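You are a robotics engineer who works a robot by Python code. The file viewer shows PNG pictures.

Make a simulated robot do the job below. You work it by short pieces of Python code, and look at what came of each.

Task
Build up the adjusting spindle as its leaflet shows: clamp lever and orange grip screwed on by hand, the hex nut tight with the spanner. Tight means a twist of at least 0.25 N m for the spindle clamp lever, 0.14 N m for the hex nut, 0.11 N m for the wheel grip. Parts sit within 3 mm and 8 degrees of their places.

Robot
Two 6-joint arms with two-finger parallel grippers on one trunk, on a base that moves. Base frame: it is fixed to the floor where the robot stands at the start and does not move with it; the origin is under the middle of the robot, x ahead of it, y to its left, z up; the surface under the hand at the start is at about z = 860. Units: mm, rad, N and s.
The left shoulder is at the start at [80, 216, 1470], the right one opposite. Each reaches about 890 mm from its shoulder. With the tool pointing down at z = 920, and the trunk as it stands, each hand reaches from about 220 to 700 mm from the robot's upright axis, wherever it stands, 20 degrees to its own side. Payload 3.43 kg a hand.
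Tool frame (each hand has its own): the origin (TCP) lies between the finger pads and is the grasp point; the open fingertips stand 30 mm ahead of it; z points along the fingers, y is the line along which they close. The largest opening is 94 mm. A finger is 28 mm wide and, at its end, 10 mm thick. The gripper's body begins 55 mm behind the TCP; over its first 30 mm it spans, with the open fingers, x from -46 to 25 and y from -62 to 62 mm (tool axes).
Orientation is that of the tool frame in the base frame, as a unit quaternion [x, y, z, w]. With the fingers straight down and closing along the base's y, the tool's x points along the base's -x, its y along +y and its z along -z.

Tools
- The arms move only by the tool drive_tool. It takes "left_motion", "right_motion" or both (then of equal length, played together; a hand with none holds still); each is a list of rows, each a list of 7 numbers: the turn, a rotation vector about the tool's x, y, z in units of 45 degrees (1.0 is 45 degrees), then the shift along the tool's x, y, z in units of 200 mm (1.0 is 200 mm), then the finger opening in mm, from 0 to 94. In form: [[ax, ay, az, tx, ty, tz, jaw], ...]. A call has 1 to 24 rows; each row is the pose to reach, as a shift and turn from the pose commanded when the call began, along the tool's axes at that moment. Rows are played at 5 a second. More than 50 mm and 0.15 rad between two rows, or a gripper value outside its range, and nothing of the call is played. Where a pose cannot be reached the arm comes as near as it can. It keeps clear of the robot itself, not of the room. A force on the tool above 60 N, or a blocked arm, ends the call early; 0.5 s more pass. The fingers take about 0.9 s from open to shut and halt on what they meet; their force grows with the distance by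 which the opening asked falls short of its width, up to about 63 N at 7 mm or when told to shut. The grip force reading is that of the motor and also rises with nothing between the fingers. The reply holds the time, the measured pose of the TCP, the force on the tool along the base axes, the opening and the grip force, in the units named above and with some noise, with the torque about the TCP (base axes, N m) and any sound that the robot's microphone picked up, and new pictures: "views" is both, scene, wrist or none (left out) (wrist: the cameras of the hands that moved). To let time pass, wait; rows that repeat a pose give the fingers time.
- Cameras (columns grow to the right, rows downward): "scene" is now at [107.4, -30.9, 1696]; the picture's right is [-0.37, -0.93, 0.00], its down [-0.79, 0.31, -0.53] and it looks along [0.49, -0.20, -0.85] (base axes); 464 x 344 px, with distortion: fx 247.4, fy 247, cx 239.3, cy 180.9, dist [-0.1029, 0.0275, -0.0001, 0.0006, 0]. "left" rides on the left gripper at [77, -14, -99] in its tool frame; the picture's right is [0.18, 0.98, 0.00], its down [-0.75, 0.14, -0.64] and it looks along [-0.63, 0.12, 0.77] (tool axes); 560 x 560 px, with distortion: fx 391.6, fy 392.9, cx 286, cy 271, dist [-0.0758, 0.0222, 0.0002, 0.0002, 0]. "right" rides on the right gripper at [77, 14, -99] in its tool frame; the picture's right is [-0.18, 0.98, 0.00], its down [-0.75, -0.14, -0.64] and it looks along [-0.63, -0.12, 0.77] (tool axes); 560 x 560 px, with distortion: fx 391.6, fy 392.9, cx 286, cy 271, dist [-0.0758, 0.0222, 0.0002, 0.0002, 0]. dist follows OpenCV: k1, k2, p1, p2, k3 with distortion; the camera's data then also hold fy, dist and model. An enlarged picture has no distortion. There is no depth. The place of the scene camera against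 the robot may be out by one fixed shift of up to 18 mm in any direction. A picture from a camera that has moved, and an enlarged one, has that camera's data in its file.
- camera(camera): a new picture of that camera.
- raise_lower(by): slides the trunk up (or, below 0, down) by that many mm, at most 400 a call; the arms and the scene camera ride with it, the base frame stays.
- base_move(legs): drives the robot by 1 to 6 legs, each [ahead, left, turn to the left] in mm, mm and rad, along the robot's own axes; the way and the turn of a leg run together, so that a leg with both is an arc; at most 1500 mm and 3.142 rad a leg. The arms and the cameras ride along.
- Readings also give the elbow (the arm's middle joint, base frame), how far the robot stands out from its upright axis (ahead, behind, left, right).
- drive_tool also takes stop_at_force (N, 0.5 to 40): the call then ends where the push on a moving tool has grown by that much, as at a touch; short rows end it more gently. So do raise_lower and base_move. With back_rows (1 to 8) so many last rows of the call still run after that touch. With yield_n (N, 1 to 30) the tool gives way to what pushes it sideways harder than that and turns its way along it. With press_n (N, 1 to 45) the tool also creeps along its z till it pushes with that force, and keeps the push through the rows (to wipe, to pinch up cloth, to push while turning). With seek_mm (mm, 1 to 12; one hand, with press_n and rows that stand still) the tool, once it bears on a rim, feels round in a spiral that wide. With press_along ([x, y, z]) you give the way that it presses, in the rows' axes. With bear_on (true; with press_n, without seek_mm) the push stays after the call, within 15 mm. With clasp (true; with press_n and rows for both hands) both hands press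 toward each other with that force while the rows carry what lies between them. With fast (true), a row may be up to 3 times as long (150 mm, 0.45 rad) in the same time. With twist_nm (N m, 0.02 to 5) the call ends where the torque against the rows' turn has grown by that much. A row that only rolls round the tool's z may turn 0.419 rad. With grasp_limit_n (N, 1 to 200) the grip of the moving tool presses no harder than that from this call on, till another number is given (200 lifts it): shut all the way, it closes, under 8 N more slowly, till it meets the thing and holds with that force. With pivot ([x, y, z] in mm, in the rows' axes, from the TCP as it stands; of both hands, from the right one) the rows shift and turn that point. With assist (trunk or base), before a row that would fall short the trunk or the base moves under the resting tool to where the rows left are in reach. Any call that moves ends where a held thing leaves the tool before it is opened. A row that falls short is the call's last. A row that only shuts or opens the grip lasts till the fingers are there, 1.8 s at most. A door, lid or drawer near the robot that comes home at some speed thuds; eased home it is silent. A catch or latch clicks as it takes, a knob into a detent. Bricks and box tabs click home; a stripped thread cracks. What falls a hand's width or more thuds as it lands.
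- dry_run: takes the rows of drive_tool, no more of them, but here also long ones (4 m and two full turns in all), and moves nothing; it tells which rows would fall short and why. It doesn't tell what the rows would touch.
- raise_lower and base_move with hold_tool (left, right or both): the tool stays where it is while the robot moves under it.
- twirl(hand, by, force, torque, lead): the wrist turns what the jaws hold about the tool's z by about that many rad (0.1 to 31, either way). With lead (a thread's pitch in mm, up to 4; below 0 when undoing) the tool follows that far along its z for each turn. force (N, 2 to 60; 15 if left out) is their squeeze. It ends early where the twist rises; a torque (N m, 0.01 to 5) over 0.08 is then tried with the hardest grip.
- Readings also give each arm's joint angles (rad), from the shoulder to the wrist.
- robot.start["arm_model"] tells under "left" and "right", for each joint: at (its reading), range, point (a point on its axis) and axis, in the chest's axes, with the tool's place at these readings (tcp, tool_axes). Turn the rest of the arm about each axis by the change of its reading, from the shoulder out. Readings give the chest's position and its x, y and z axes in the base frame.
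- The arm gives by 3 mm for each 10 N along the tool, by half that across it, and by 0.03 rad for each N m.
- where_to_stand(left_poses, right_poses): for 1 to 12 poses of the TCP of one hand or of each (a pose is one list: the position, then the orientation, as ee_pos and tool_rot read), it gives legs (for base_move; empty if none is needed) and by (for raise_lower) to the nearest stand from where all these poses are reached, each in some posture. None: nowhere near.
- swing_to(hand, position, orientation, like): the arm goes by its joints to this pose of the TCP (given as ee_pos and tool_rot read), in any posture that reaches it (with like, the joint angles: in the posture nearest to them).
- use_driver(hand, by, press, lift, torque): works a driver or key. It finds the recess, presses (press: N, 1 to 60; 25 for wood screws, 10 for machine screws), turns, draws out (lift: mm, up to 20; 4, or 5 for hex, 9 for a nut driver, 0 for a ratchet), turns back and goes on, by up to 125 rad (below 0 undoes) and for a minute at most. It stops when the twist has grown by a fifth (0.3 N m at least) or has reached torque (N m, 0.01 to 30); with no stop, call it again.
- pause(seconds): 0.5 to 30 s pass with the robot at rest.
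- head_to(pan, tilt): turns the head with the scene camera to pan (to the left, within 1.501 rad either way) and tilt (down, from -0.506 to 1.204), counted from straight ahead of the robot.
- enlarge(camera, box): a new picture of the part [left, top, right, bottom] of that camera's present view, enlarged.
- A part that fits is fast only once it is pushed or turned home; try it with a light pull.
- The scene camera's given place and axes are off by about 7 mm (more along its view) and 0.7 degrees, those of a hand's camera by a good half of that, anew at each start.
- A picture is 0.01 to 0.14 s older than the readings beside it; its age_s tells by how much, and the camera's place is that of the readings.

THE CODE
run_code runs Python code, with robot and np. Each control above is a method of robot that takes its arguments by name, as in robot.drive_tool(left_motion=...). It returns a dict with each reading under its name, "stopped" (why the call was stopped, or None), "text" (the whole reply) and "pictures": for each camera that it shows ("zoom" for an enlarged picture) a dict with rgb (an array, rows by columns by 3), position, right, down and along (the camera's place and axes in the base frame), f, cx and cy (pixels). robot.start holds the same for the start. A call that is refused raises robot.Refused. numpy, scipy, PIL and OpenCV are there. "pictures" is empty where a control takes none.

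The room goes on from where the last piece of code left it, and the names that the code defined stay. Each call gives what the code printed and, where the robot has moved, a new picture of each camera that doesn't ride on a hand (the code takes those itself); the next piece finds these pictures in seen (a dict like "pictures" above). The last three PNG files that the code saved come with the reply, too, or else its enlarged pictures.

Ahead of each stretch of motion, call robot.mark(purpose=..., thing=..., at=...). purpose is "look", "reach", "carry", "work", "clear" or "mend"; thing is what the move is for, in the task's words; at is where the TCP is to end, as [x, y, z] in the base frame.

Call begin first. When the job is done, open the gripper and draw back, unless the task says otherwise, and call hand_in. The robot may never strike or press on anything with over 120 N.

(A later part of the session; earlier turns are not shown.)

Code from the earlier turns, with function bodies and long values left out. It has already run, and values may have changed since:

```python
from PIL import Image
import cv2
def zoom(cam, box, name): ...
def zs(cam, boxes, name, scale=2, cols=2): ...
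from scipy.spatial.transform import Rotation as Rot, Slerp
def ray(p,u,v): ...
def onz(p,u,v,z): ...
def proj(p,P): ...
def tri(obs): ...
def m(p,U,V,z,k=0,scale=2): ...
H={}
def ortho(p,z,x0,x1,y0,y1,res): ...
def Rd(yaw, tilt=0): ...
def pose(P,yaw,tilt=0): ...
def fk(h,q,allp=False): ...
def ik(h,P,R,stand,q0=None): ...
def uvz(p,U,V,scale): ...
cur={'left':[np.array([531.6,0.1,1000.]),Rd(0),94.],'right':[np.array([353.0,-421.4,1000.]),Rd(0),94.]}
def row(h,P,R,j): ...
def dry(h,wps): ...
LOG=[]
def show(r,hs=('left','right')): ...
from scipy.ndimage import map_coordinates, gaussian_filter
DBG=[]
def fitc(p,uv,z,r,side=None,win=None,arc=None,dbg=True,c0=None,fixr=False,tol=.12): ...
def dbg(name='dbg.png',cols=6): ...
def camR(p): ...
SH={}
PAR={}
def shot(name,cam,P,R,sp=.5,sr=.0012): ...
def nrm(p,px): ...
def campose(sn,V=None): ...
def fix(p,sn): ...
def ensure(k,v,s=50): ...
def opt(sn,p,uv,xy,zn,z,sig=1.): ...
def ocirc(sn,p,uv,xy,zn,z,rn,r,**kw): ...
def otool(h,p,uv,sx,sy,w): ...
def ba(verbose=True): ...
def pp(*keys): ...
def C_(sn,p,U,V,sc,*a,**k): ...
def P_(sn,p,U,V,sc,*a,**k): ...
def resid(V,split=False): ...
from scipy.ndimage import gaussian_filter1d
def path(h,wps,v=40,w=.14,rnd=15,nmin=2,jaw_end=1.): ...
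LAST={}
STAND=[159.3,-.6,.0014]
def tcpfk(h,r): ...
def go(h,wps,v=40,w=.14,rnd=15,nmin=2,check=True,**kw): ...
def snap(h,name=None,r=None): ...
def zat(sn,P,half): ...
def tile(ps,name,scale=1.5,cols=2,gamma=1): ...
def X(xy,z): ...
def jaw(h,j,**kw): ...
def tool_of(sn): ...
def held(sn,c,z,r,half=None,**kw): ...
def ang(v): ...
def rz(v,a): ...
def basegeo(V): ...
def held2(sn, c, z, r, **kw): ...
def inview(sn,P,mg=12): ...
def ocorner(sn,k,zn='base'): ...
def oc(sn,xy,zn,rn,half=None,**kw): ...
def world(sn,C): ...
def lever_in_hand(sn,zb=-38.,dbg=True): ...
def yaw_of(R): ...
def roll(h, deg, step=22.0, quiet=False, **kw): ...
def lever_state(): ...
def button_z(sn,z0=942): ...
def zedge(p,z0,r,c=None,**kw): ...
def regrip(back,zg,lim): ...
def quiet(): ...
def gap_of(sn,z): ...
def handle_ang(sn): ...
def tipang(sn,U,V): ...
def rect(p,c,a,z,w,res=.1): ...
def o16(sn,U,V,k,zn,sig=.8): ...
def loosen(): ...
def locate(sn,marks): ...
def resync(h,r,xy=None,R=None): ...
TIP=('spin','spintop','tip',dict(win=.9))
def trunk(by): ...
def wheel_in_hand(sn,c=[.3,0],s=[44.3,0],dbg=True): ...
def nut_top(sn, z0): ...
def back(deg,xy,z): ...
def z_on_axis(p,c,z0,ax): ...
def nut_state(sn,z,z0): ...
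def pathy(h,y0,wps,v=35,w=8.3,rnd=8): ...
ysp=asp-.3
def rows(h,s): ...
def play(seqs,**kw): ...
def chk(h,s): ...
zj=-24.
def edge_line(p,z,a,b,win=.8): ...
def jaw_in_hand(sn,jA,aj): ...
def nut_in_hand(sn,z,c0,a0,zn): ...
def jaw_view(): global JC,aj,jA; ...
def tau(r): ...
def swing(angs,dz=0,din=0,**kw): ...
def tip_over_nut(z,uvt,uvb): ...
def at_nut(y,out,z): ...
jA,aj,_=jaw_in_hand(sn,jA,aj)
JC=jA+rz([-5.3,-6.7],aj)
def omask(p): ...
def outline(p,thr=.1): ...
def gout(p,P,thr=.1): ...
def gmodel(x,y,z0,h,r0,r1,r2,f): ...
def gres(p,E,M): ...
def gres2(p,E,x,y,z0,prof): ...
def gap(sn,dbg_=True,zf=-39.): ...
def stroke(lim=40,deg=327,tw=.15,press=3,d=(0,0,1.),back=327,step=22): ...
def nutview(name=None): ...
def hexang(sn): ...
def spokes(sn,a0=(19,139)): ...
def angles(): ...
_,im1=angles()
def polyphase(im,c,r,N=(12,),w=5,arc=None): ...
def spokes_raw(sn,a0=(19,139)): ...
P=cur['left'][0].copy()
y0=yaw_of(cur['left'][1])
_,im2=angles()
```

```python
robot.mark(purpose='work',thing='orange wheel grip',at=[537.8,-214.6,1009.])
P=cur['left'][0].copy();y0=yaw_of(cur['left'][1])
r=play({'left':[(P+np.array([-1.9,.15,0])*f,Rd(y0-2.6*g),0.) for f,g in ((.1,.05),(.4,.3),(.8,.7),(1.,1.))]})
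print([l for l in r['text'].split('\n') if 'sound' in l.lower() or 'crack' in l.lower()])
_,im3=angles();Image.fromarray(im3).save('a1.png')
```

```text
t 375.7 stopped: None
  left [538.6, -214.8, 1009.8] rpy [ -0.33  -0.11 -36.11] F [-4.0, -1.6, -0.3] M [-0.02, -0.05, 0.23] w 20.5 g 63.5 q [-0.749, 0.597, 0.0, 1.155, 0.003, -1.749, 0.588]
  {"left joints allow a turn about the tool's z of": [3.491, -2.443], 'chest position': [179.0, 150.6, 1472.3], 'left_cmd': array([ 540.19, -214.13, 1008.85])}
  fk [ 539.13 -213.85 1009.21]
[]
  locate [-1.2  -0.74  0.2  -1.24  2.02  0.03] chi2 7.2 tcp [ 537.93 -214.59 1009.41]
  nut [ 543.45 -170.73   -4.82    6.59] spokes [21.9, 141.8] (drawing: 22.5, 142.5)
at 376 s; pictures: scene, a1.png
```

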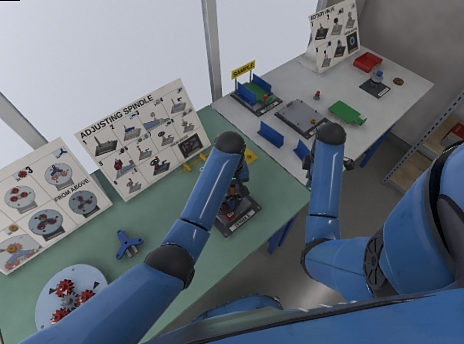

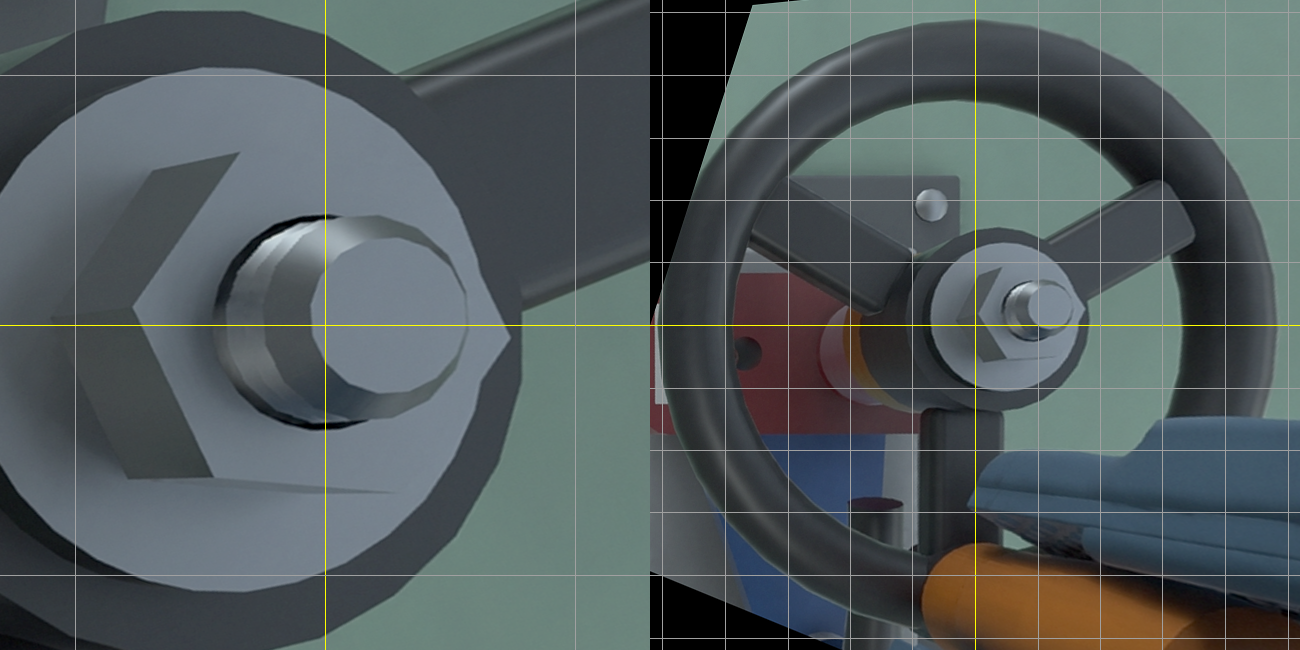

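```python
robot.mark(purpose='clear',thing='orange wheel grip',at=[680,50,1015])
PAR['xy:gs']=np.array([537.5,-214.5])
r=play({'left':[(cur['left'][0]+[-.8,0,0],cur['left'][1],40.)]*3})
P=cur['left'][0].copy();y0=yaw_of(cur['left'][1])
s=pathy('left',y0,[(P+[0,0,66],y0,40),([600,-150,1072],y0+2,40),([680,50,1015],-27,40)],v=36,rnd=10)
print([np.round(q[0]).tolist() for q in s])
chk('left',s);r=play({'left':s})
sS4=snap('scene');z=zat(sS4,X('gs',975),50);tile([z],'a1.png',scale=2.6,gamma=.75)
```

```text
t 377.2 stopped: None
  left [538.6, -215.1, 1009.5] rpy [ -0.22  -0.07 -36.47] F [-0.6, 0.1, 0.4] M [-0.03, 0.01, 0.04] w 40.2 g 0.0 q [-0.75, 0.599, 0.0, 1.152, 0.002, -1.747, 0.583]
  {'left_mean force': [0.12, -0.17, -0.2], 'right_mean force': [-0.02, 0.12, -0.23], "left joints allow a turn about the tool's z of": [3.491, -2.443], 'chest position': [179.4, 150.9, 1472.3], 'left_cmd': array([ 539.39, -214.13, 1008.85])}
  fk [ 539.07 -214.71 1009.36]
[[539.0, -214.0, 1021.0], [539.0, -214.0, 1050.0], [550.0, -202.0, 1074.0], [574.0, -177.0, 1073.0], [597.0, -151.0, 1071.0], [612.0, -121.0, 1064.0], [624.0, -90.0, 1055.0], [636.0, -59.0, 1046.0], [649.0, -28.0, 1037.0], [661.0, 3.0, 1028.0], [672.0, 29.0, 1021.0], [678.0, 45.0, 1016.0], [680.0, 50.0, 1015.0]]
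t 380.2 stopped: None
  left [677.7, 50.8, 1013.7] rpy [ -0.2   -0.16 -26.82] F [-0.1, -0.1, -0.8] M [0.02, -0.02, -0.02] w 40.2 g 0.1 q [-0.187, 0.208, 0.0, 1.777, 0.005, -1.981, 0.19]
  {"left joints allow a turn about the tool's z of": [3.142, -2.793], 'chest position': [179.4, 150.9, 1472.3], 'left_cmd': array([ 680.,   50., 1015.])}
  fk [ 678.51   50.87 1014.25]
at 380 s; pictures: scene, a1.png
```

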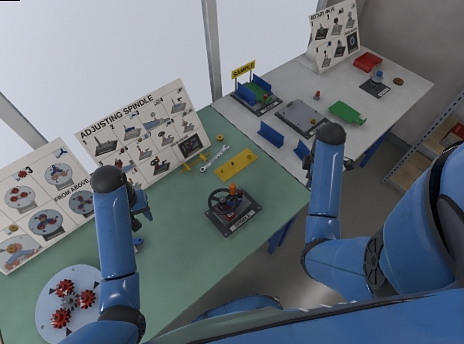

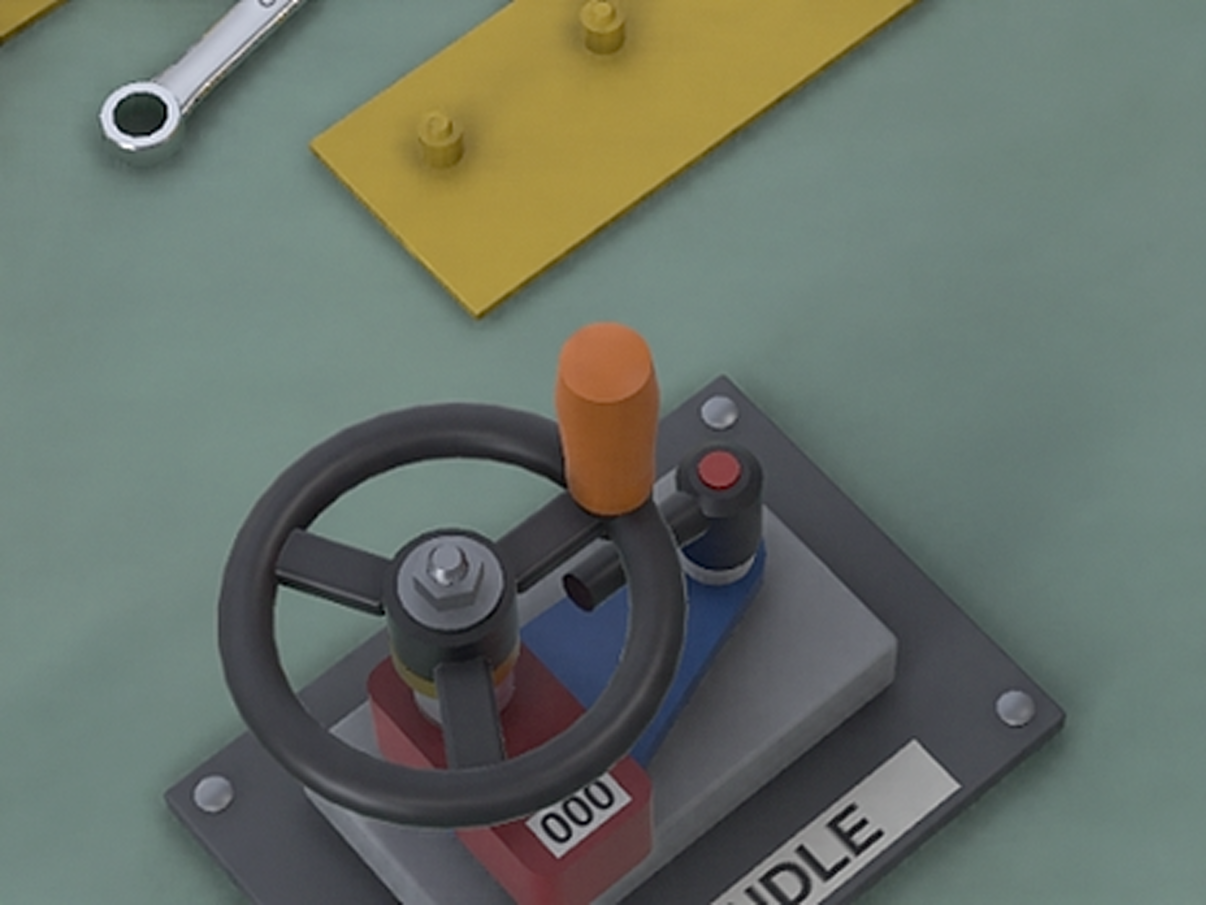

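```python
robot.mark(purpose='mend',thing='spanner (to tighten the hex nut again)',at=[747,-356,891])
TG=[161.,-.6,.0014]
th=TG[2]-STAND[2];d=rz(np.array(TG[:2])-STAND[:2],-np.degrees(th/2+STAND[2]))/(np.sin(th/2)/(th/2));print(d,th)
OLD2=list(STAND)
r=robot.raise_lower(by=35)
r=robot.base_move(legs=[[float(d[0]),float(d[1]),float(th)]]);LAST['r']=r;print(r['text'])
```

```text
[  16.98 -151.99] 0.4701014592597117
time_s: 382.9
left_ee_pos: [650.6, 136.4, 1049.3]
left_tool_rot: [-0.001, 1.0, -0.001, 0.0]
left_contact_force: [-0.1, 0.5, 0.5]
left_moment: [-0.01, -0.01, 0.0]
left_width: 40.2
left_grip_force: 0.0
left_joint angles: [-0.187, 0.206, 0.0, 1.78, 0.003, -1.983, 0.19]
left_elbow: [350.9, 197.9, 1158.0]
right_ee_pos: [589.1, -425.5, 1033.8]
right_tool_rot: [-0.502, 0.865, 0.002, 0.0]
right_contact_force: [0.2, 0.8, -0.9]
right_moment: [0.04, -0.02, -0.01]
right_width: 26.9
right_grip_force: 0.1
right_joint angles: [0.541, 0.166, 0.0, 1.787, 0.0, -1.955, -1.593]
right_elbow: [322.8, -264.3, 1157.1]
trunk travel left (down, up): [-839.0, 1.0]
robot x, y, heading: [157.6, 0.9, -0.003]
stands out: [536.0, 350.0, 307.0, 512.0]
chest position: [162.2, -2.0, 1507.2]
chest axes: [[1.0, -0.0001, -0.0007], [0.0001, 1.0, 0.0024], [0.0007, -0.0024, 1.0]]
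head pan, tilt: [-0.38, 1.011]
at 383 s; pictures: scene
```

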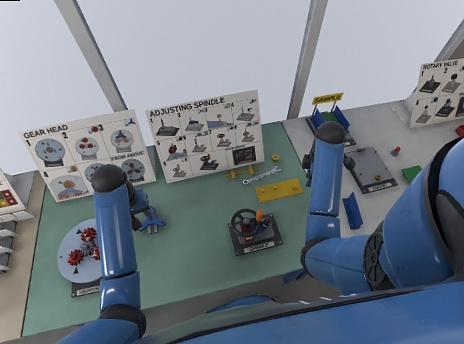

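```python
STAND[:]=[161.3,.4,-.0001]
Ro=Rot.from_euler('z',OLD2[2]);Rn=Rot.from_euler('z',STAND[2])
for h in cur:
    cur[h][0]=(Rn*Ro.inv()).apply(cur[h][0]-[OLD2[0],OLD2[1],0])+[STAND[0],STAND[1],35];cur[h][1]=Rn*Ro.inv()*cur[h][1]
    print(h,cur[h][0],yaw_of(cur[h][1]),tcpfk(h,r)[0],yaw_of(tcpfk(h,r)[1]))
y0=yaw_of(cur['right'][1]);Ps=np.array([747.2,-355.7,891.])
s=pathy('right',y0,[([715,-370,975],86,32),(Ps+[-1,0,45],ysp,32),(Ps+[0,0,16],ysp,32)],v=40,rnd=14)
chk('right',s);r=play({'right':s})
sn=snap('right');Wj=np.r_[Ps[:2]+rz(JC,93.35),866.3];z=zat(sn,Wj,22)
im=rect(fix(z,sn),Wj[:2],93.35+aj,866.3,18,.04)
Image.fromarray(np.hstack([im,cv2.resize(H[sn]['rgb'],(900,900))])).save('a1.png')
```

```text
left [ 652.92  137.4  1050.  ] -0.15111411074692765 [ 650.29  138.07 1049.33] 0.10380295111145592
right [ 586.36 -424.64 1035.  ] 59.91405633073037 [ 587.73 -423.47 1035.12] 60.26967571752472
t 385.0 stopped: None
  right [746.4, -353.7, 907.0] rpy [ 0.07 -0.25 93.49] F [0.0, -0.9, -0.2] M [0.02, -0.01, 0.0] w 30.6 g 0.0 q [0.267, 0.557, 0.0, 0.791, 0.003, -1.347, -1.902]
  {"right joints allow a turn about the tool's z of": [4.887, -1.047], 'chest position': [161.7, 0.6, 1507.7], 'right_cmd': array([ 747.2, -355.7,  907. ])}
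  fk [ 747.41 -353.08  908.  ]
at 385 s; pictures: scene, a1.png
```

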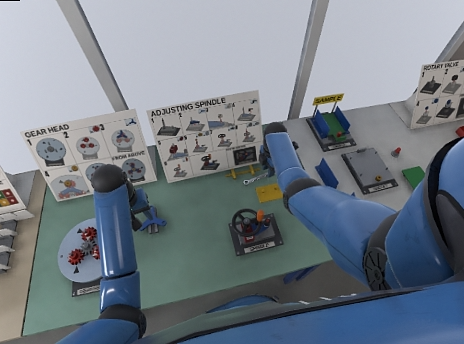

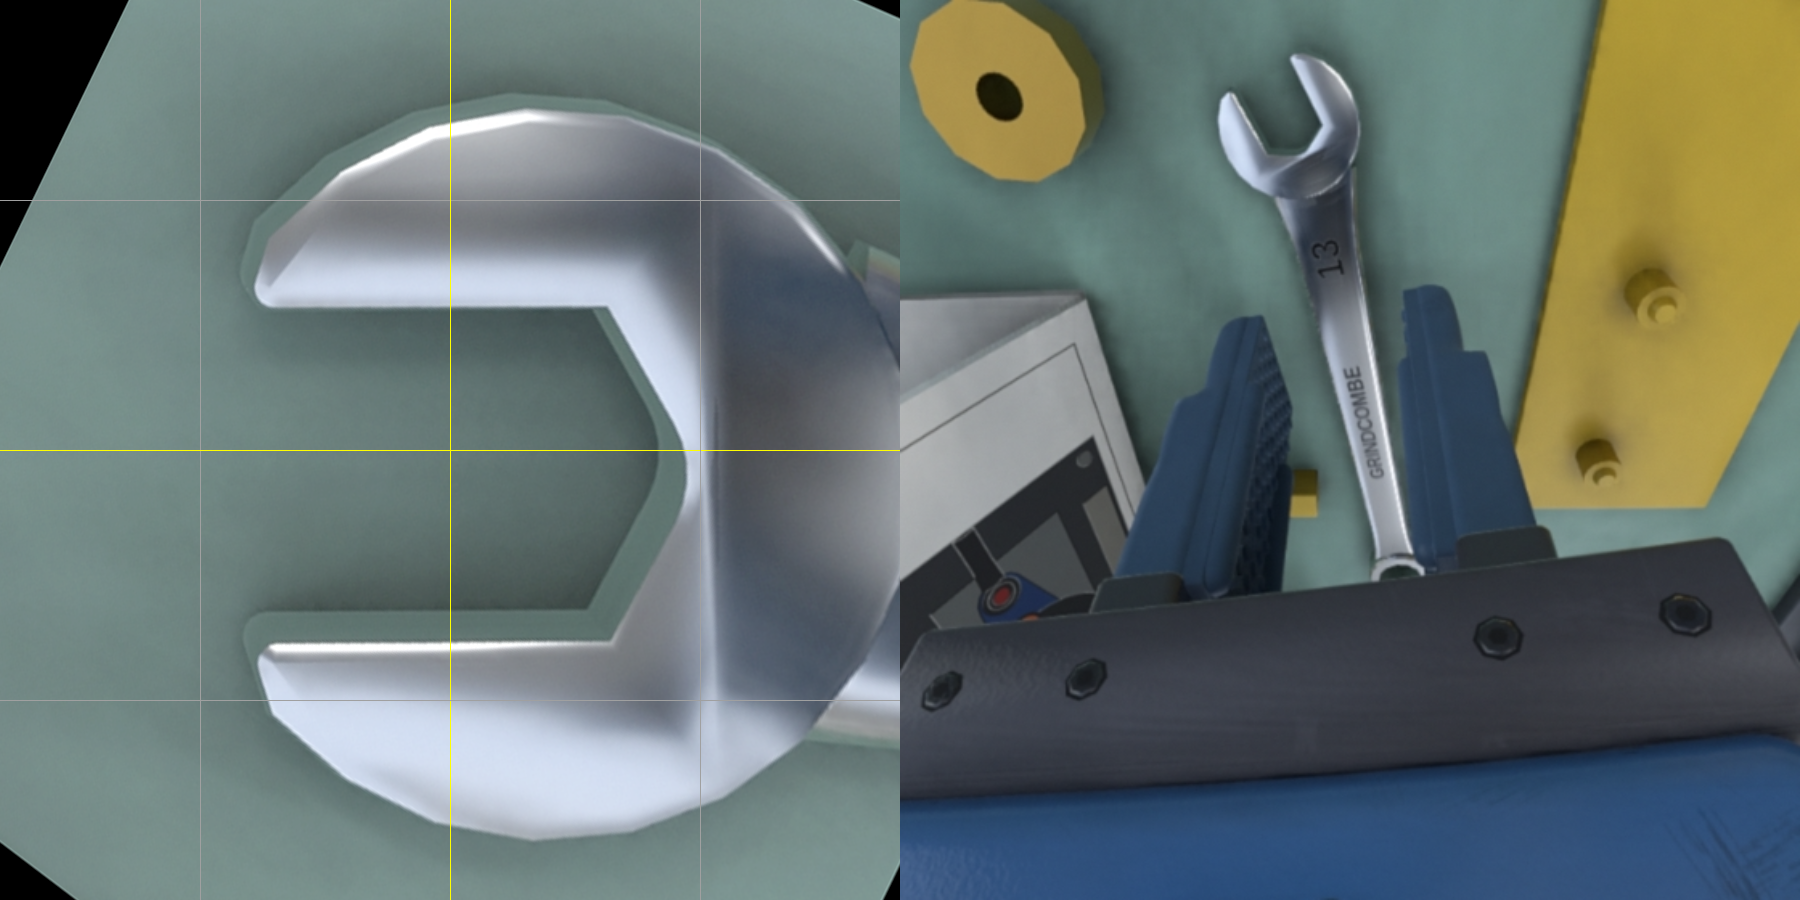

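```python
Ps2=np.array([747.6,-356.9,890.6])
r=play({'right':[(Ps2+[0,0,dz],Rd(ysp),28.) for dz in (12,7.5,3.5,1,0)]},stop_at_force=6)
if r['stopped']: resync('right',r,R=Rd(ysp))
r=jaw('right',0,grasp_limit_n=55)
SP2=(cur['right'][0].copy(),tcpfk('right',r)[0])
sn=snap('right');z=zat(sn,world(sn,[*JC,zj]),20)
im=rect(fix(z,'Tright'),JC,aj,zj,18,.04)
Image.fromarray(np.hstack([im,cv2.resize(H[sn]['rgb'],(900,900))])).save('a1.png')
```

```text
t 386.4 stopped: None
  right [748.2, -353.3, 890.4] rpy [ 0.08 -0.08 93.4 ] F [0.5, -0.6, 2.3] M [-0.03, 0.01, 0.0] w 27.5 g 0.2 q [0.267, 0.604, 0.0, 0.648, 0.002, -1.251, -1.901]
  {"right joints allow a turn about the tool's z of": [4.887, -1.047], 'chest position': [161.6, 1.0, 1507.8], 'right_cmd': array([ 747.6, -356.9,  890.6])}
  fk [ 749.01 -353.73  890.38]
t 387.9 stopped: None
  right [747.8, -353.0, 890.6] rpy [ 0.08  0.08 93.56] F [0.2, -0.3, 2.2] M [0.01, 0.02, 0.02] w 13.2 g 52.5 q [0.267, 0.6, 0.0, 0.654, 0.0, -1.255, -1.899]
  {'left_mean force': [-0.03, -0.06, -0.15], 'right_mean force': [0.35, -0.24, 1.74], "right joints allow a turn about the tool's z of": [4.887, -1.047], 'chest position': [161.4, 1.0, 1507.7], 'right_cmd': array([ 747.6, -356.9,  890.6])}
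  fk [ 747.7  -353.78  890.02]
at 388 s; pictures: scene, a1.png
```

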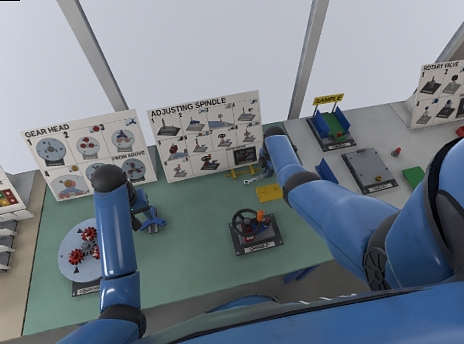

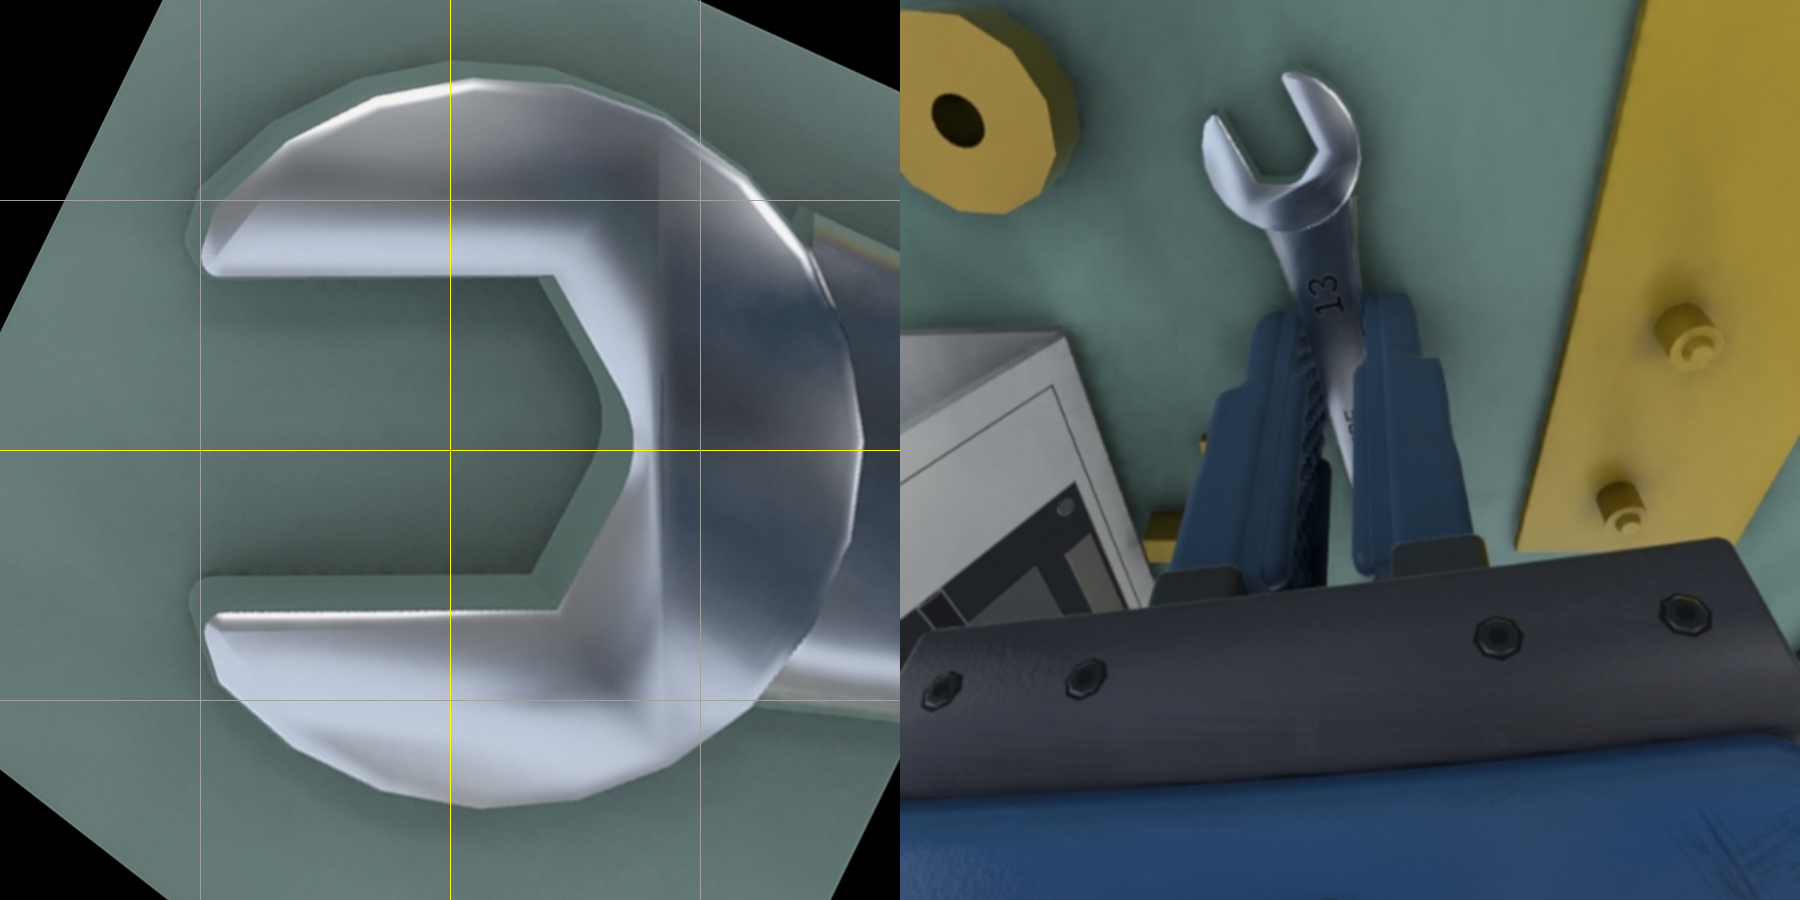

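```python
jA=jA+rz([-1.2,.32],aj);JC=jA+rz([-5.3,-6.7],aj)
q=JC+rz([-.3,0],aj);pv=[float(-q[0]),float(q[1]),27.];print(JC,pv)
NC=PAR['xy:spin'].copy();yn=55.2-aj
Pn=at_nut(yn,21,1010.5)[0]+[-.5,-2,0]
robot.mark(purpose='mend',thing='hex nut (spanner)',at=[float(v) for v in at_nut(yn,0,1010)[0]])
P=cur['right'][0].copy()
s=pathy('right',ysp,[(P+[-4,3,60],ysp-2,0),([690,-215,1015],65,0),([628,-108,1020],yn+2,0),(Pn,yn,0)],v=38,rnd=14)
chk('right',s);r=play({'right':s})
def sview(name='a1.png'):
    sn=snap('right');DBG.clear()
    locate(sn,[m_ for m_ in ['lab1','lab2','lab3','lab4'][:0] if inview(sn,X(m_,'base'))]+[TIP])
    return sn
sn=snap('right');z=zat(sn,(X('spin',985)+world(sn,[*JC,zj]))/2,28)
im=rect(fix(z,'Tright'),JC+rz([-10,0],aj),aj,zj,27,.06)
Image.fromarray(np.hstack([im,cv2.resize(H[sn]['rgb'],(900,900))])).save('a1.png')
```

```text
[-51.36  -2.61] [51.64525582466205, -2.692183365870461, 27.0]
t 391.0 stopped: None
  right [593.1, -117.5, 1011.1] rpy [-0.11  0.04 40.24] F [-0.3, 0.4, -1.4] M [-0.05, -0.02, -0.01] w 13.2 g 52.2 q [-0.269, 0.044, 0.0, 1.862, -0.003, -1.906, -0.435]
  {"right joints allow a turn about the tool's z of": [3.316, -2.443], 'chest position': [161.9, 1.1, 1507.7], 'right_cmd': array([ 592.78, -120.71, 1010.5 ])}
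  fk [ 593.08 -118.73 1011.38]
at 391 s; pictures: scene, a1.png
```

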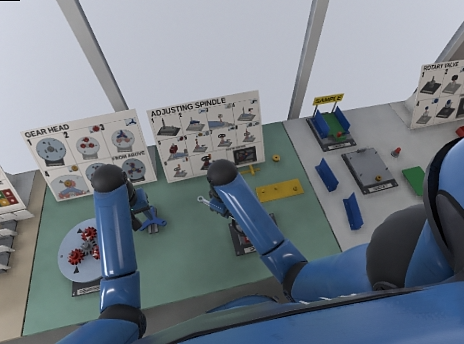

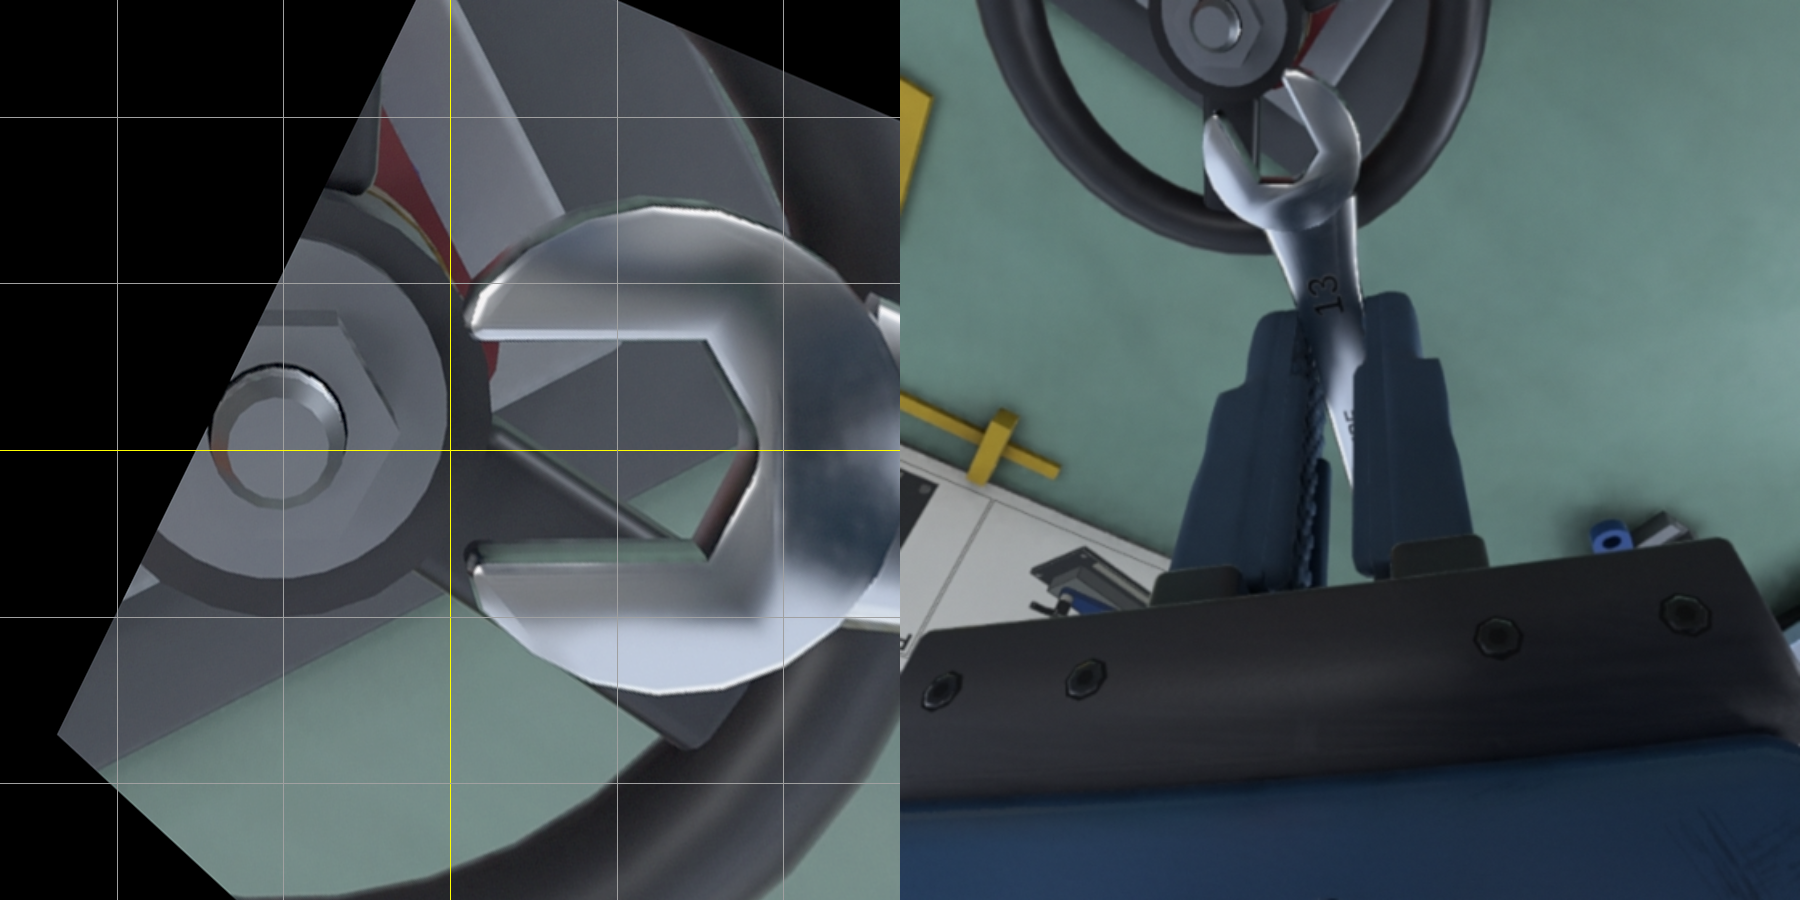

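```python
P=cur['right'][0].copy();a=yn+aj
s=[(P+np.r_[rz([-u,.85*f],a),-1.3*f],Rd(yn),0.) for u,f in ((2,.5),(5,.9),(8.5,1),(12,1),(15.5,1),(18.5,1),(20,1))]
r=play({'right':s},stop_at_force=8)
sn,z=jaw_view();Image.fromarray(H[sn]['rgb']).save('a2.png');tau(r)
```

```text
t 392.7 stopped: None
  right [580.8, -134.3, 1009.8] rpy [-0.11  0.04 40.24] F [0.5, 0.6, -1.0] M [0.02, 0.01, 0.05] w 13.2 g 52.3 q [-0.232, -0.002, 0.0, 1.911, -0.003, -1.909, -0.473]
  {"right joints allow a turn about the tool's z of": [3.491, -2.443], 'chest position': [161.9, 0.9, 1507.7], 'right_cmd': array([ 580.66, -136.64, 1009.2 ])}
  fk [ 580.02 -135.69 1010.26]
  torque about the nut 0.055 yaw 40.3
at 393 s; pictures: scene, a1.png, a2.png
```

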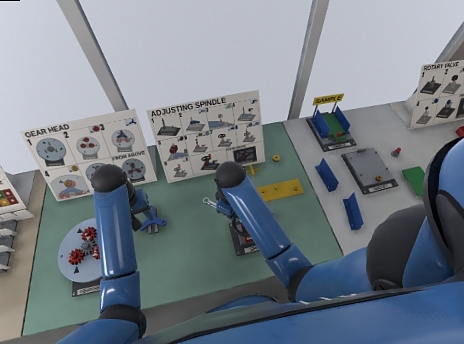

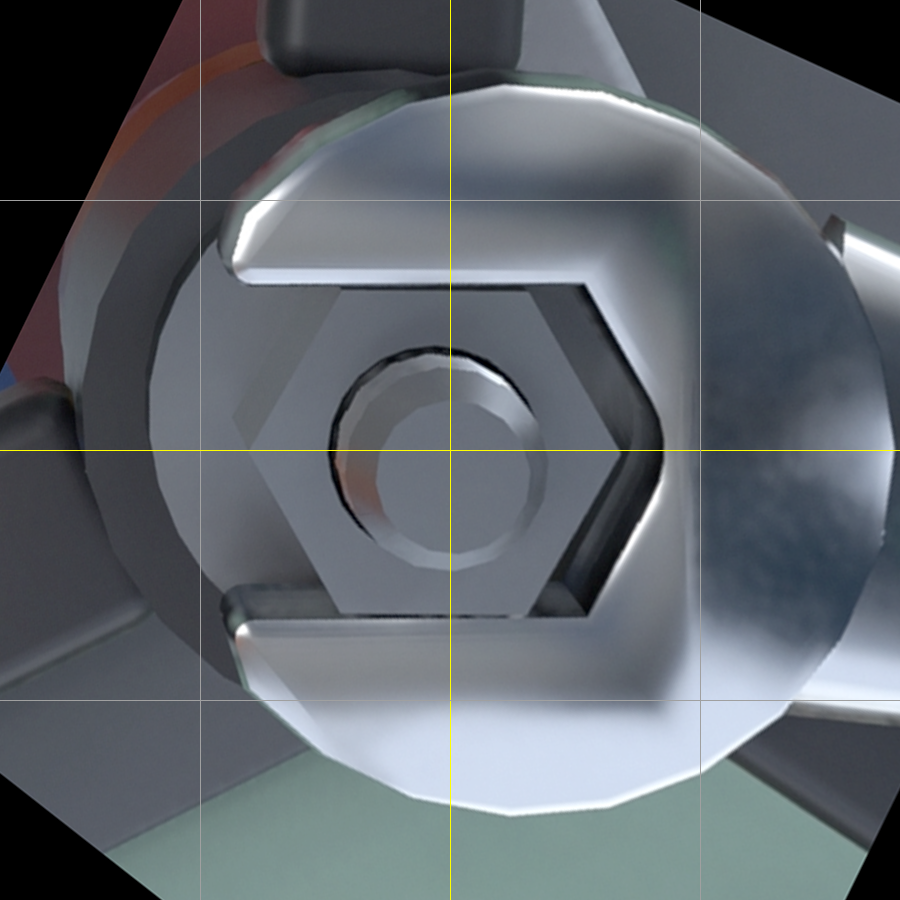

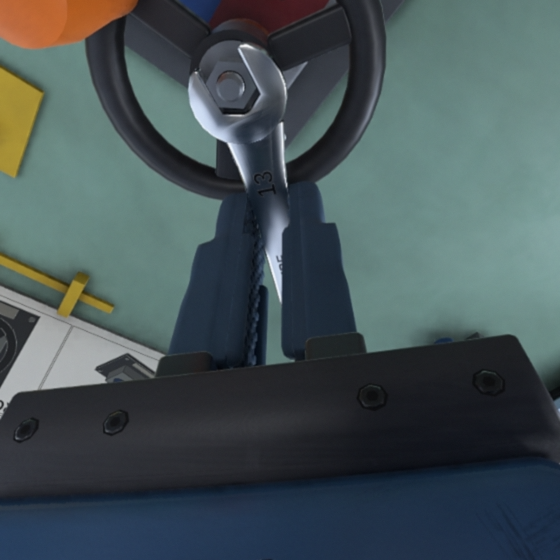

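```python
r=swing([2,5.5,9,12.5,16,19.5,22.8,25.5,27.3,28],twist_nm=.5)
print([l for l in r['text'].split('\n') if 'sound' in l.lower() or 'crack' in l.lower()])
sn,z=jaw_view();Image.fromarray(H[sn]['rgb']).save('a2.png');print(spokes_raw(sn,(141,)))
```

```text
t 396.0 stopped: None
  right [592.8, -156.7, 1010.4] rpy [ 0.15  0.33 13.1 ] F [1.4, 1.1, 0.4] M [-0.01, 0.01, 0.35] w 13.2 g 51.9 q [-0.164, 0.023, 0.0, 1.881, 0.002, -1.909, -0.063]
  {"right joints allow a turn about the tool's z of": [2.967, -2.967], 'chest position': [161.8, 1.8, 1507.9]}
  torque about the nut 0.385 yaw 13.0
[]
[None]
at 396 s; pictures: scene, a1.png, a2.png
```

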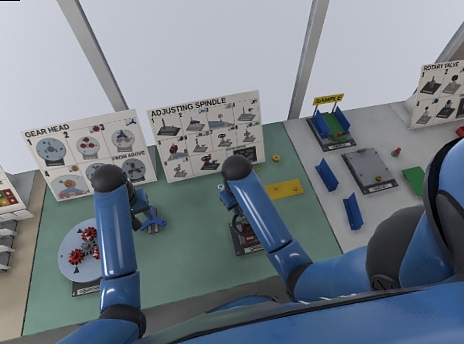

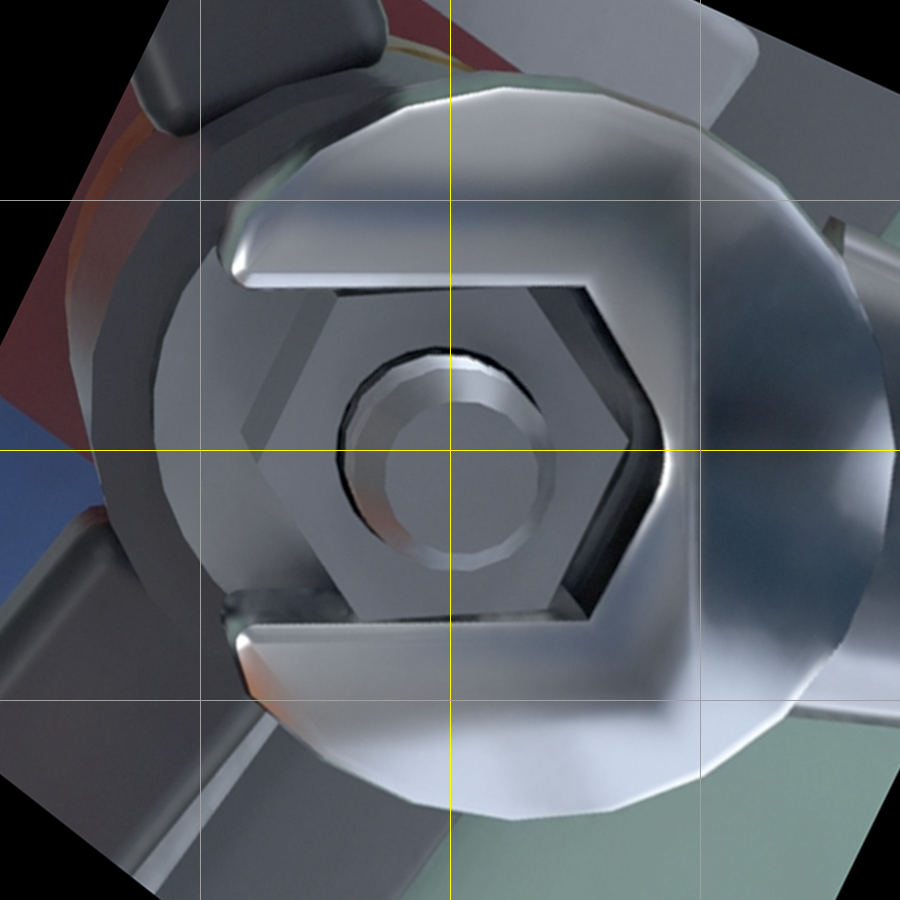

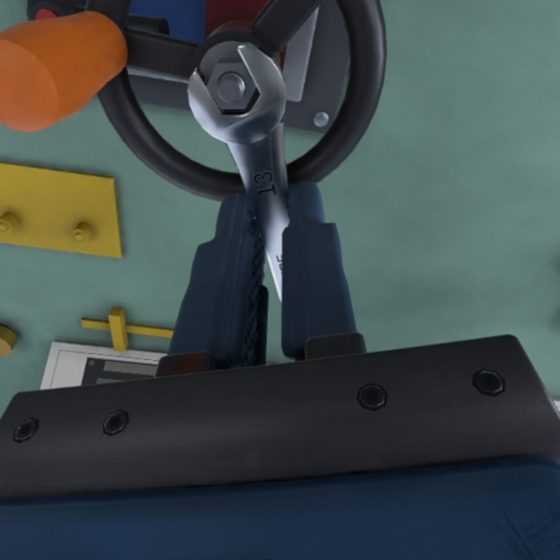

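```python
sn=snap('right');z=zat(sn,X('spin',972)+[-3,-12,0],42);p=fix(z,sn)
im=rect(p,PAR['xy:spin'],-7.5,969,52,.11)
def spoke1(p,a,r0,r1):
    sc=[];A=np.arange(a-8,a+8,.1)
    for b in A:
        U,V=np.meshgrid(np.linspace(r0,r1,40),np.linspace(-9,9,160));Q=PAR['xy:spin']+U.reshape(-1,1)*rz([1,0],b)+V.reshape(-1,1)*rz([0,1],b)
        q=proj(p,np.c_[Q,np.full(len(Q),969)]);s_=0
        for c in range(3):
            v=map_coordinates(np.sqrt(p['rgb'][...,c].astype(float)),[q[:,1],q[:,0]],order=1,mode='nearest').reshape(U.shape).mean(1);s_+=(np.diff(v)**2).sum()
        sc.append(s_)
    return round(float(A[np.argmax(gaussian_filter1d(np.array(sc),4))]),1)
print(spoke1(p,-100,17,33))
Image.fromarray(im).save('a1.png')
```

```text
-100.5
at 396 s; pictures: a1.png
```

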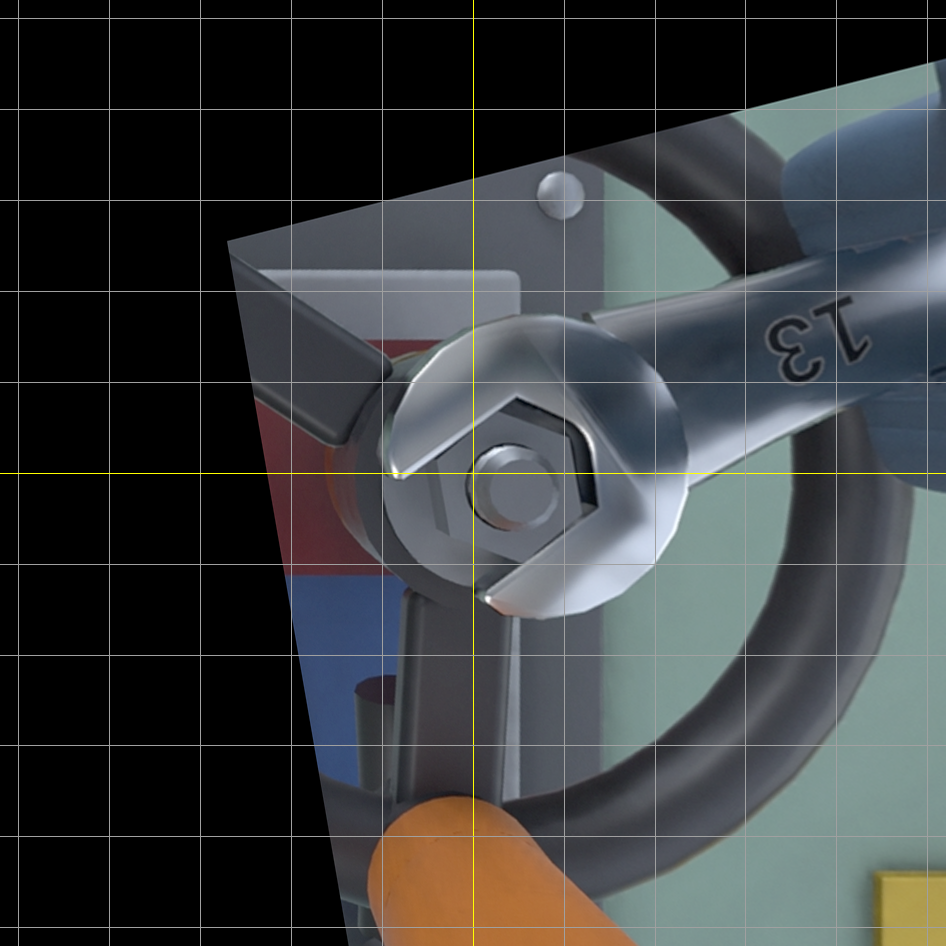

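```python
P0=cur['right'][0].copy();y0=yaw_of(cur['right'][1])
NC=P0[:2]+rz(JC+rz([-.3,0],aj),y0);Ps=SP2[0].copy()
robot.mark(purpose='carry',thing='spanner',at=[float(v) for v in Ps])
s0=[(at_nut(y0+2.9,0,P0[2])[0],Rd(y0+2.9),0.),(at_nut(y0+3.6,3,P0[2]+5)[0],Rd(y0+3.6),0.)]
keep=list(cur['right']);cur['right']=[s0[-1][0],s0[-1][1],0.]
s=pathy('right',y0+3.6,[(at_nut(y0+3.6,20,1028)[0],y0+4,0),([695,-245,1010],55,0),([745,-354,935],ysp-2,0),(Ps+[0,0,6],ysp,0)],v=28,rnd=7)
cur['right']=keep;s=s0+s;print(len(s))
chk('right',s);r=play({'right':s})
sn=snap('right');Image.fromarray(H[sn]['rgb']).save('a2.png')
```

```text
17
t 399.8 stopped: None
  right [746.9, -355.0, 894.8] rpy [ 0.   0.  93.4] F [0.0, 0.0, -0.7] M [0.04, 0.01, 0.0] w 13.2 g 52.6 q [0.271, 0.583, 0.0, 0.702, 0.003, -1.286, -1.901]
  {"right joints allow a turn about the tool's z of": [4.887, -1.047], 'chest position': [161.5, 0.7, 1506.5], 'right_cmd': array([ 747.6, -356.9,  896.6])}
  fk [ 746.58 -355.04  895.12]
at 400 s; pictures: scene, a2.png
```

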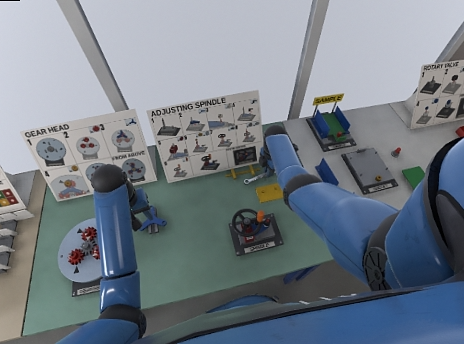

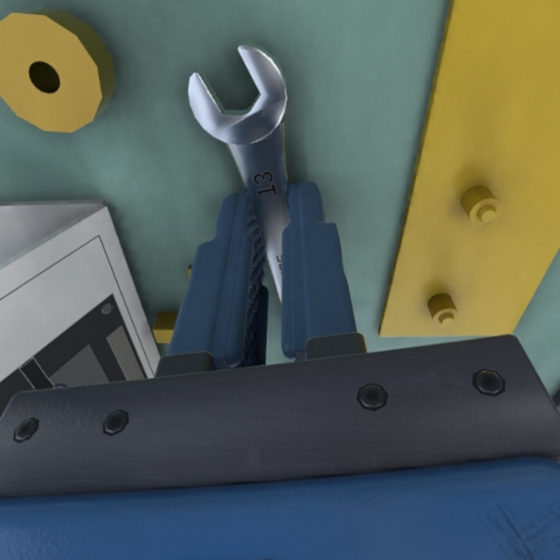

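```python
R_=cur['right'][1]
r=play({'right':[(Ps+[.5,0,dz],R_,0.) for dz in (3.8,2.,1.2)]},stop_at_force=4)
if r['stopped']: resync('right',r,R=R_)
robot.mark(purpose='clear',thing='spanner',at=[600,-425,1030])
r=jaw('right',27)
P=cur['right'][0]
s=pathy('right',ysp,[(P+[-2,0,45],ysp,28),([690,-385,1000],86,45),([600,-425,1030],78,60)],v=38,rnd=14)
chk('right',s);r=play({'right':s})
sZ=snap('scene');z=zat(sZ,X('gs',955)+[0,10,0],55);z2=robot.enlarge(camera='scene',box=[150,120,330,260])['pictures']['zoom']
tile([z,z2],'a1.png',scale=2.1,gamma=.75)
pz=fix(z,sZ);DBG.clear()
c1,r1,_=fitc(pz,None,988.8,3.,c0=PAR['xy:spin'],win=2.,arc=[(60,300)])
c4,r4,_=fitc(pz,None,PAR['z:btn'][0],4.6,c0=PAR['xy:btn'],win=2.2,arc=[(70,290)])
c5,r5,_=fitc(pz,None,1020.7,9.5,c0=[535.5,-214.2],win=2.5)
c6,r6,_=fitc(pz,None,972.7,9.5,c0=[535.5,-214.2],win=2.5,arc=[(-75,75)])
print(c1,r1,c4,r4,c5,r5,c6,r6);print('grip direction',ang(c5-c1),ang(c6-c1),'lever',ang(c4-c1),'spokes',spoke1(pz,20,18,34),spoke1(pz,140,18,34));dbg()
a=cv2.resize(robot.start['pictures']['scene']['rgb'],None,fx=2.1,fy=2.1,interpolation=cv2.INTER_CUBIC);b=cv2.resize(H[sZ]['rgb'],None,fx=2.1,fy=2.1,interpolation=cv2.INTER_CUBIC)
Image.fromarray(np.hstack([a,b])).save('a2.png')
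```

```text
t 400.7 stopped: None
  right [749.0, -353.1, 890.6] rpy [ 0.   0.  93.4] F [0.3, 0.7, -0.2] M [-0.01, 0.0, 0.01] w 13.2 g 52.3 q [0.267, 0.602, 0.0, 0.654, 0.003, -1.257, -1.899]
  {"right joints allow a turn about the tool's z of": [4.887, -1.047], 'chest position': [161.6, 0.8, 1506.5], 'right_cmd': array([ 748.1, -356.9,  891.8])}
  fk [ 748.65 -353.43  891.07]
t 401.5 stopped: None
  right [748.8, -352.9, 890.9] rpy [ 0.   0.  93.4] F [-0.3, 0.2, -0.4] M [0.01, 0.02, -0.01] w 27.8 g 0.0 q [0.267, 0.6, 0.0, 0.658, 0.003, -1.258, -1.899]
  {'left_mean force': [0.12, -0.25, -0.03], 'right_mean force': [0.17, -0.23, -0.39], "right joints allow a turn about the tool's z of": [4.887, -1.047], 'chest position': [161.6, 0.9, 1506.5], 'right_cmd': array([ 748.1, -356.9,  891.8])}
  fk [ 748.56 -353.41  891.18]
t 403.8 stopped: None
  right [600.5, -422.7, 1030.6] rpy [-0.02  0.16 78.23] F [0.6, 1.0, 0.9] M [-0.02, 0.06, 0.0] w 59.8 g 0.0 q [0.525, 0.192, 0.0, 1.738, -0.003, -1.93, -1.892]
  {"right joints allow a turn about the tool's z of": [4.887, -1.047], 'chest position': [161.7, 0.8, 1506.5], 'right_cmd': array([ 600., -425., 1030.])}
  fk [ 600.57 -424.1  1030.63]
[ 543.29 -170.6 ] 2.8932012882056832 [ 533.79 -245.2 ] 4.482920442266893 [ 535.18 -213.73] 9.46884482390158 [ 535.12 -213.66] 9.435051527168715
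grip direction -100.65229170708515 -100.74933586150952 lever -97.25804587352015 spokes 19.2 138.7
at 404 s; pictures: scene, a1.png, dbg.png, a2.png
```

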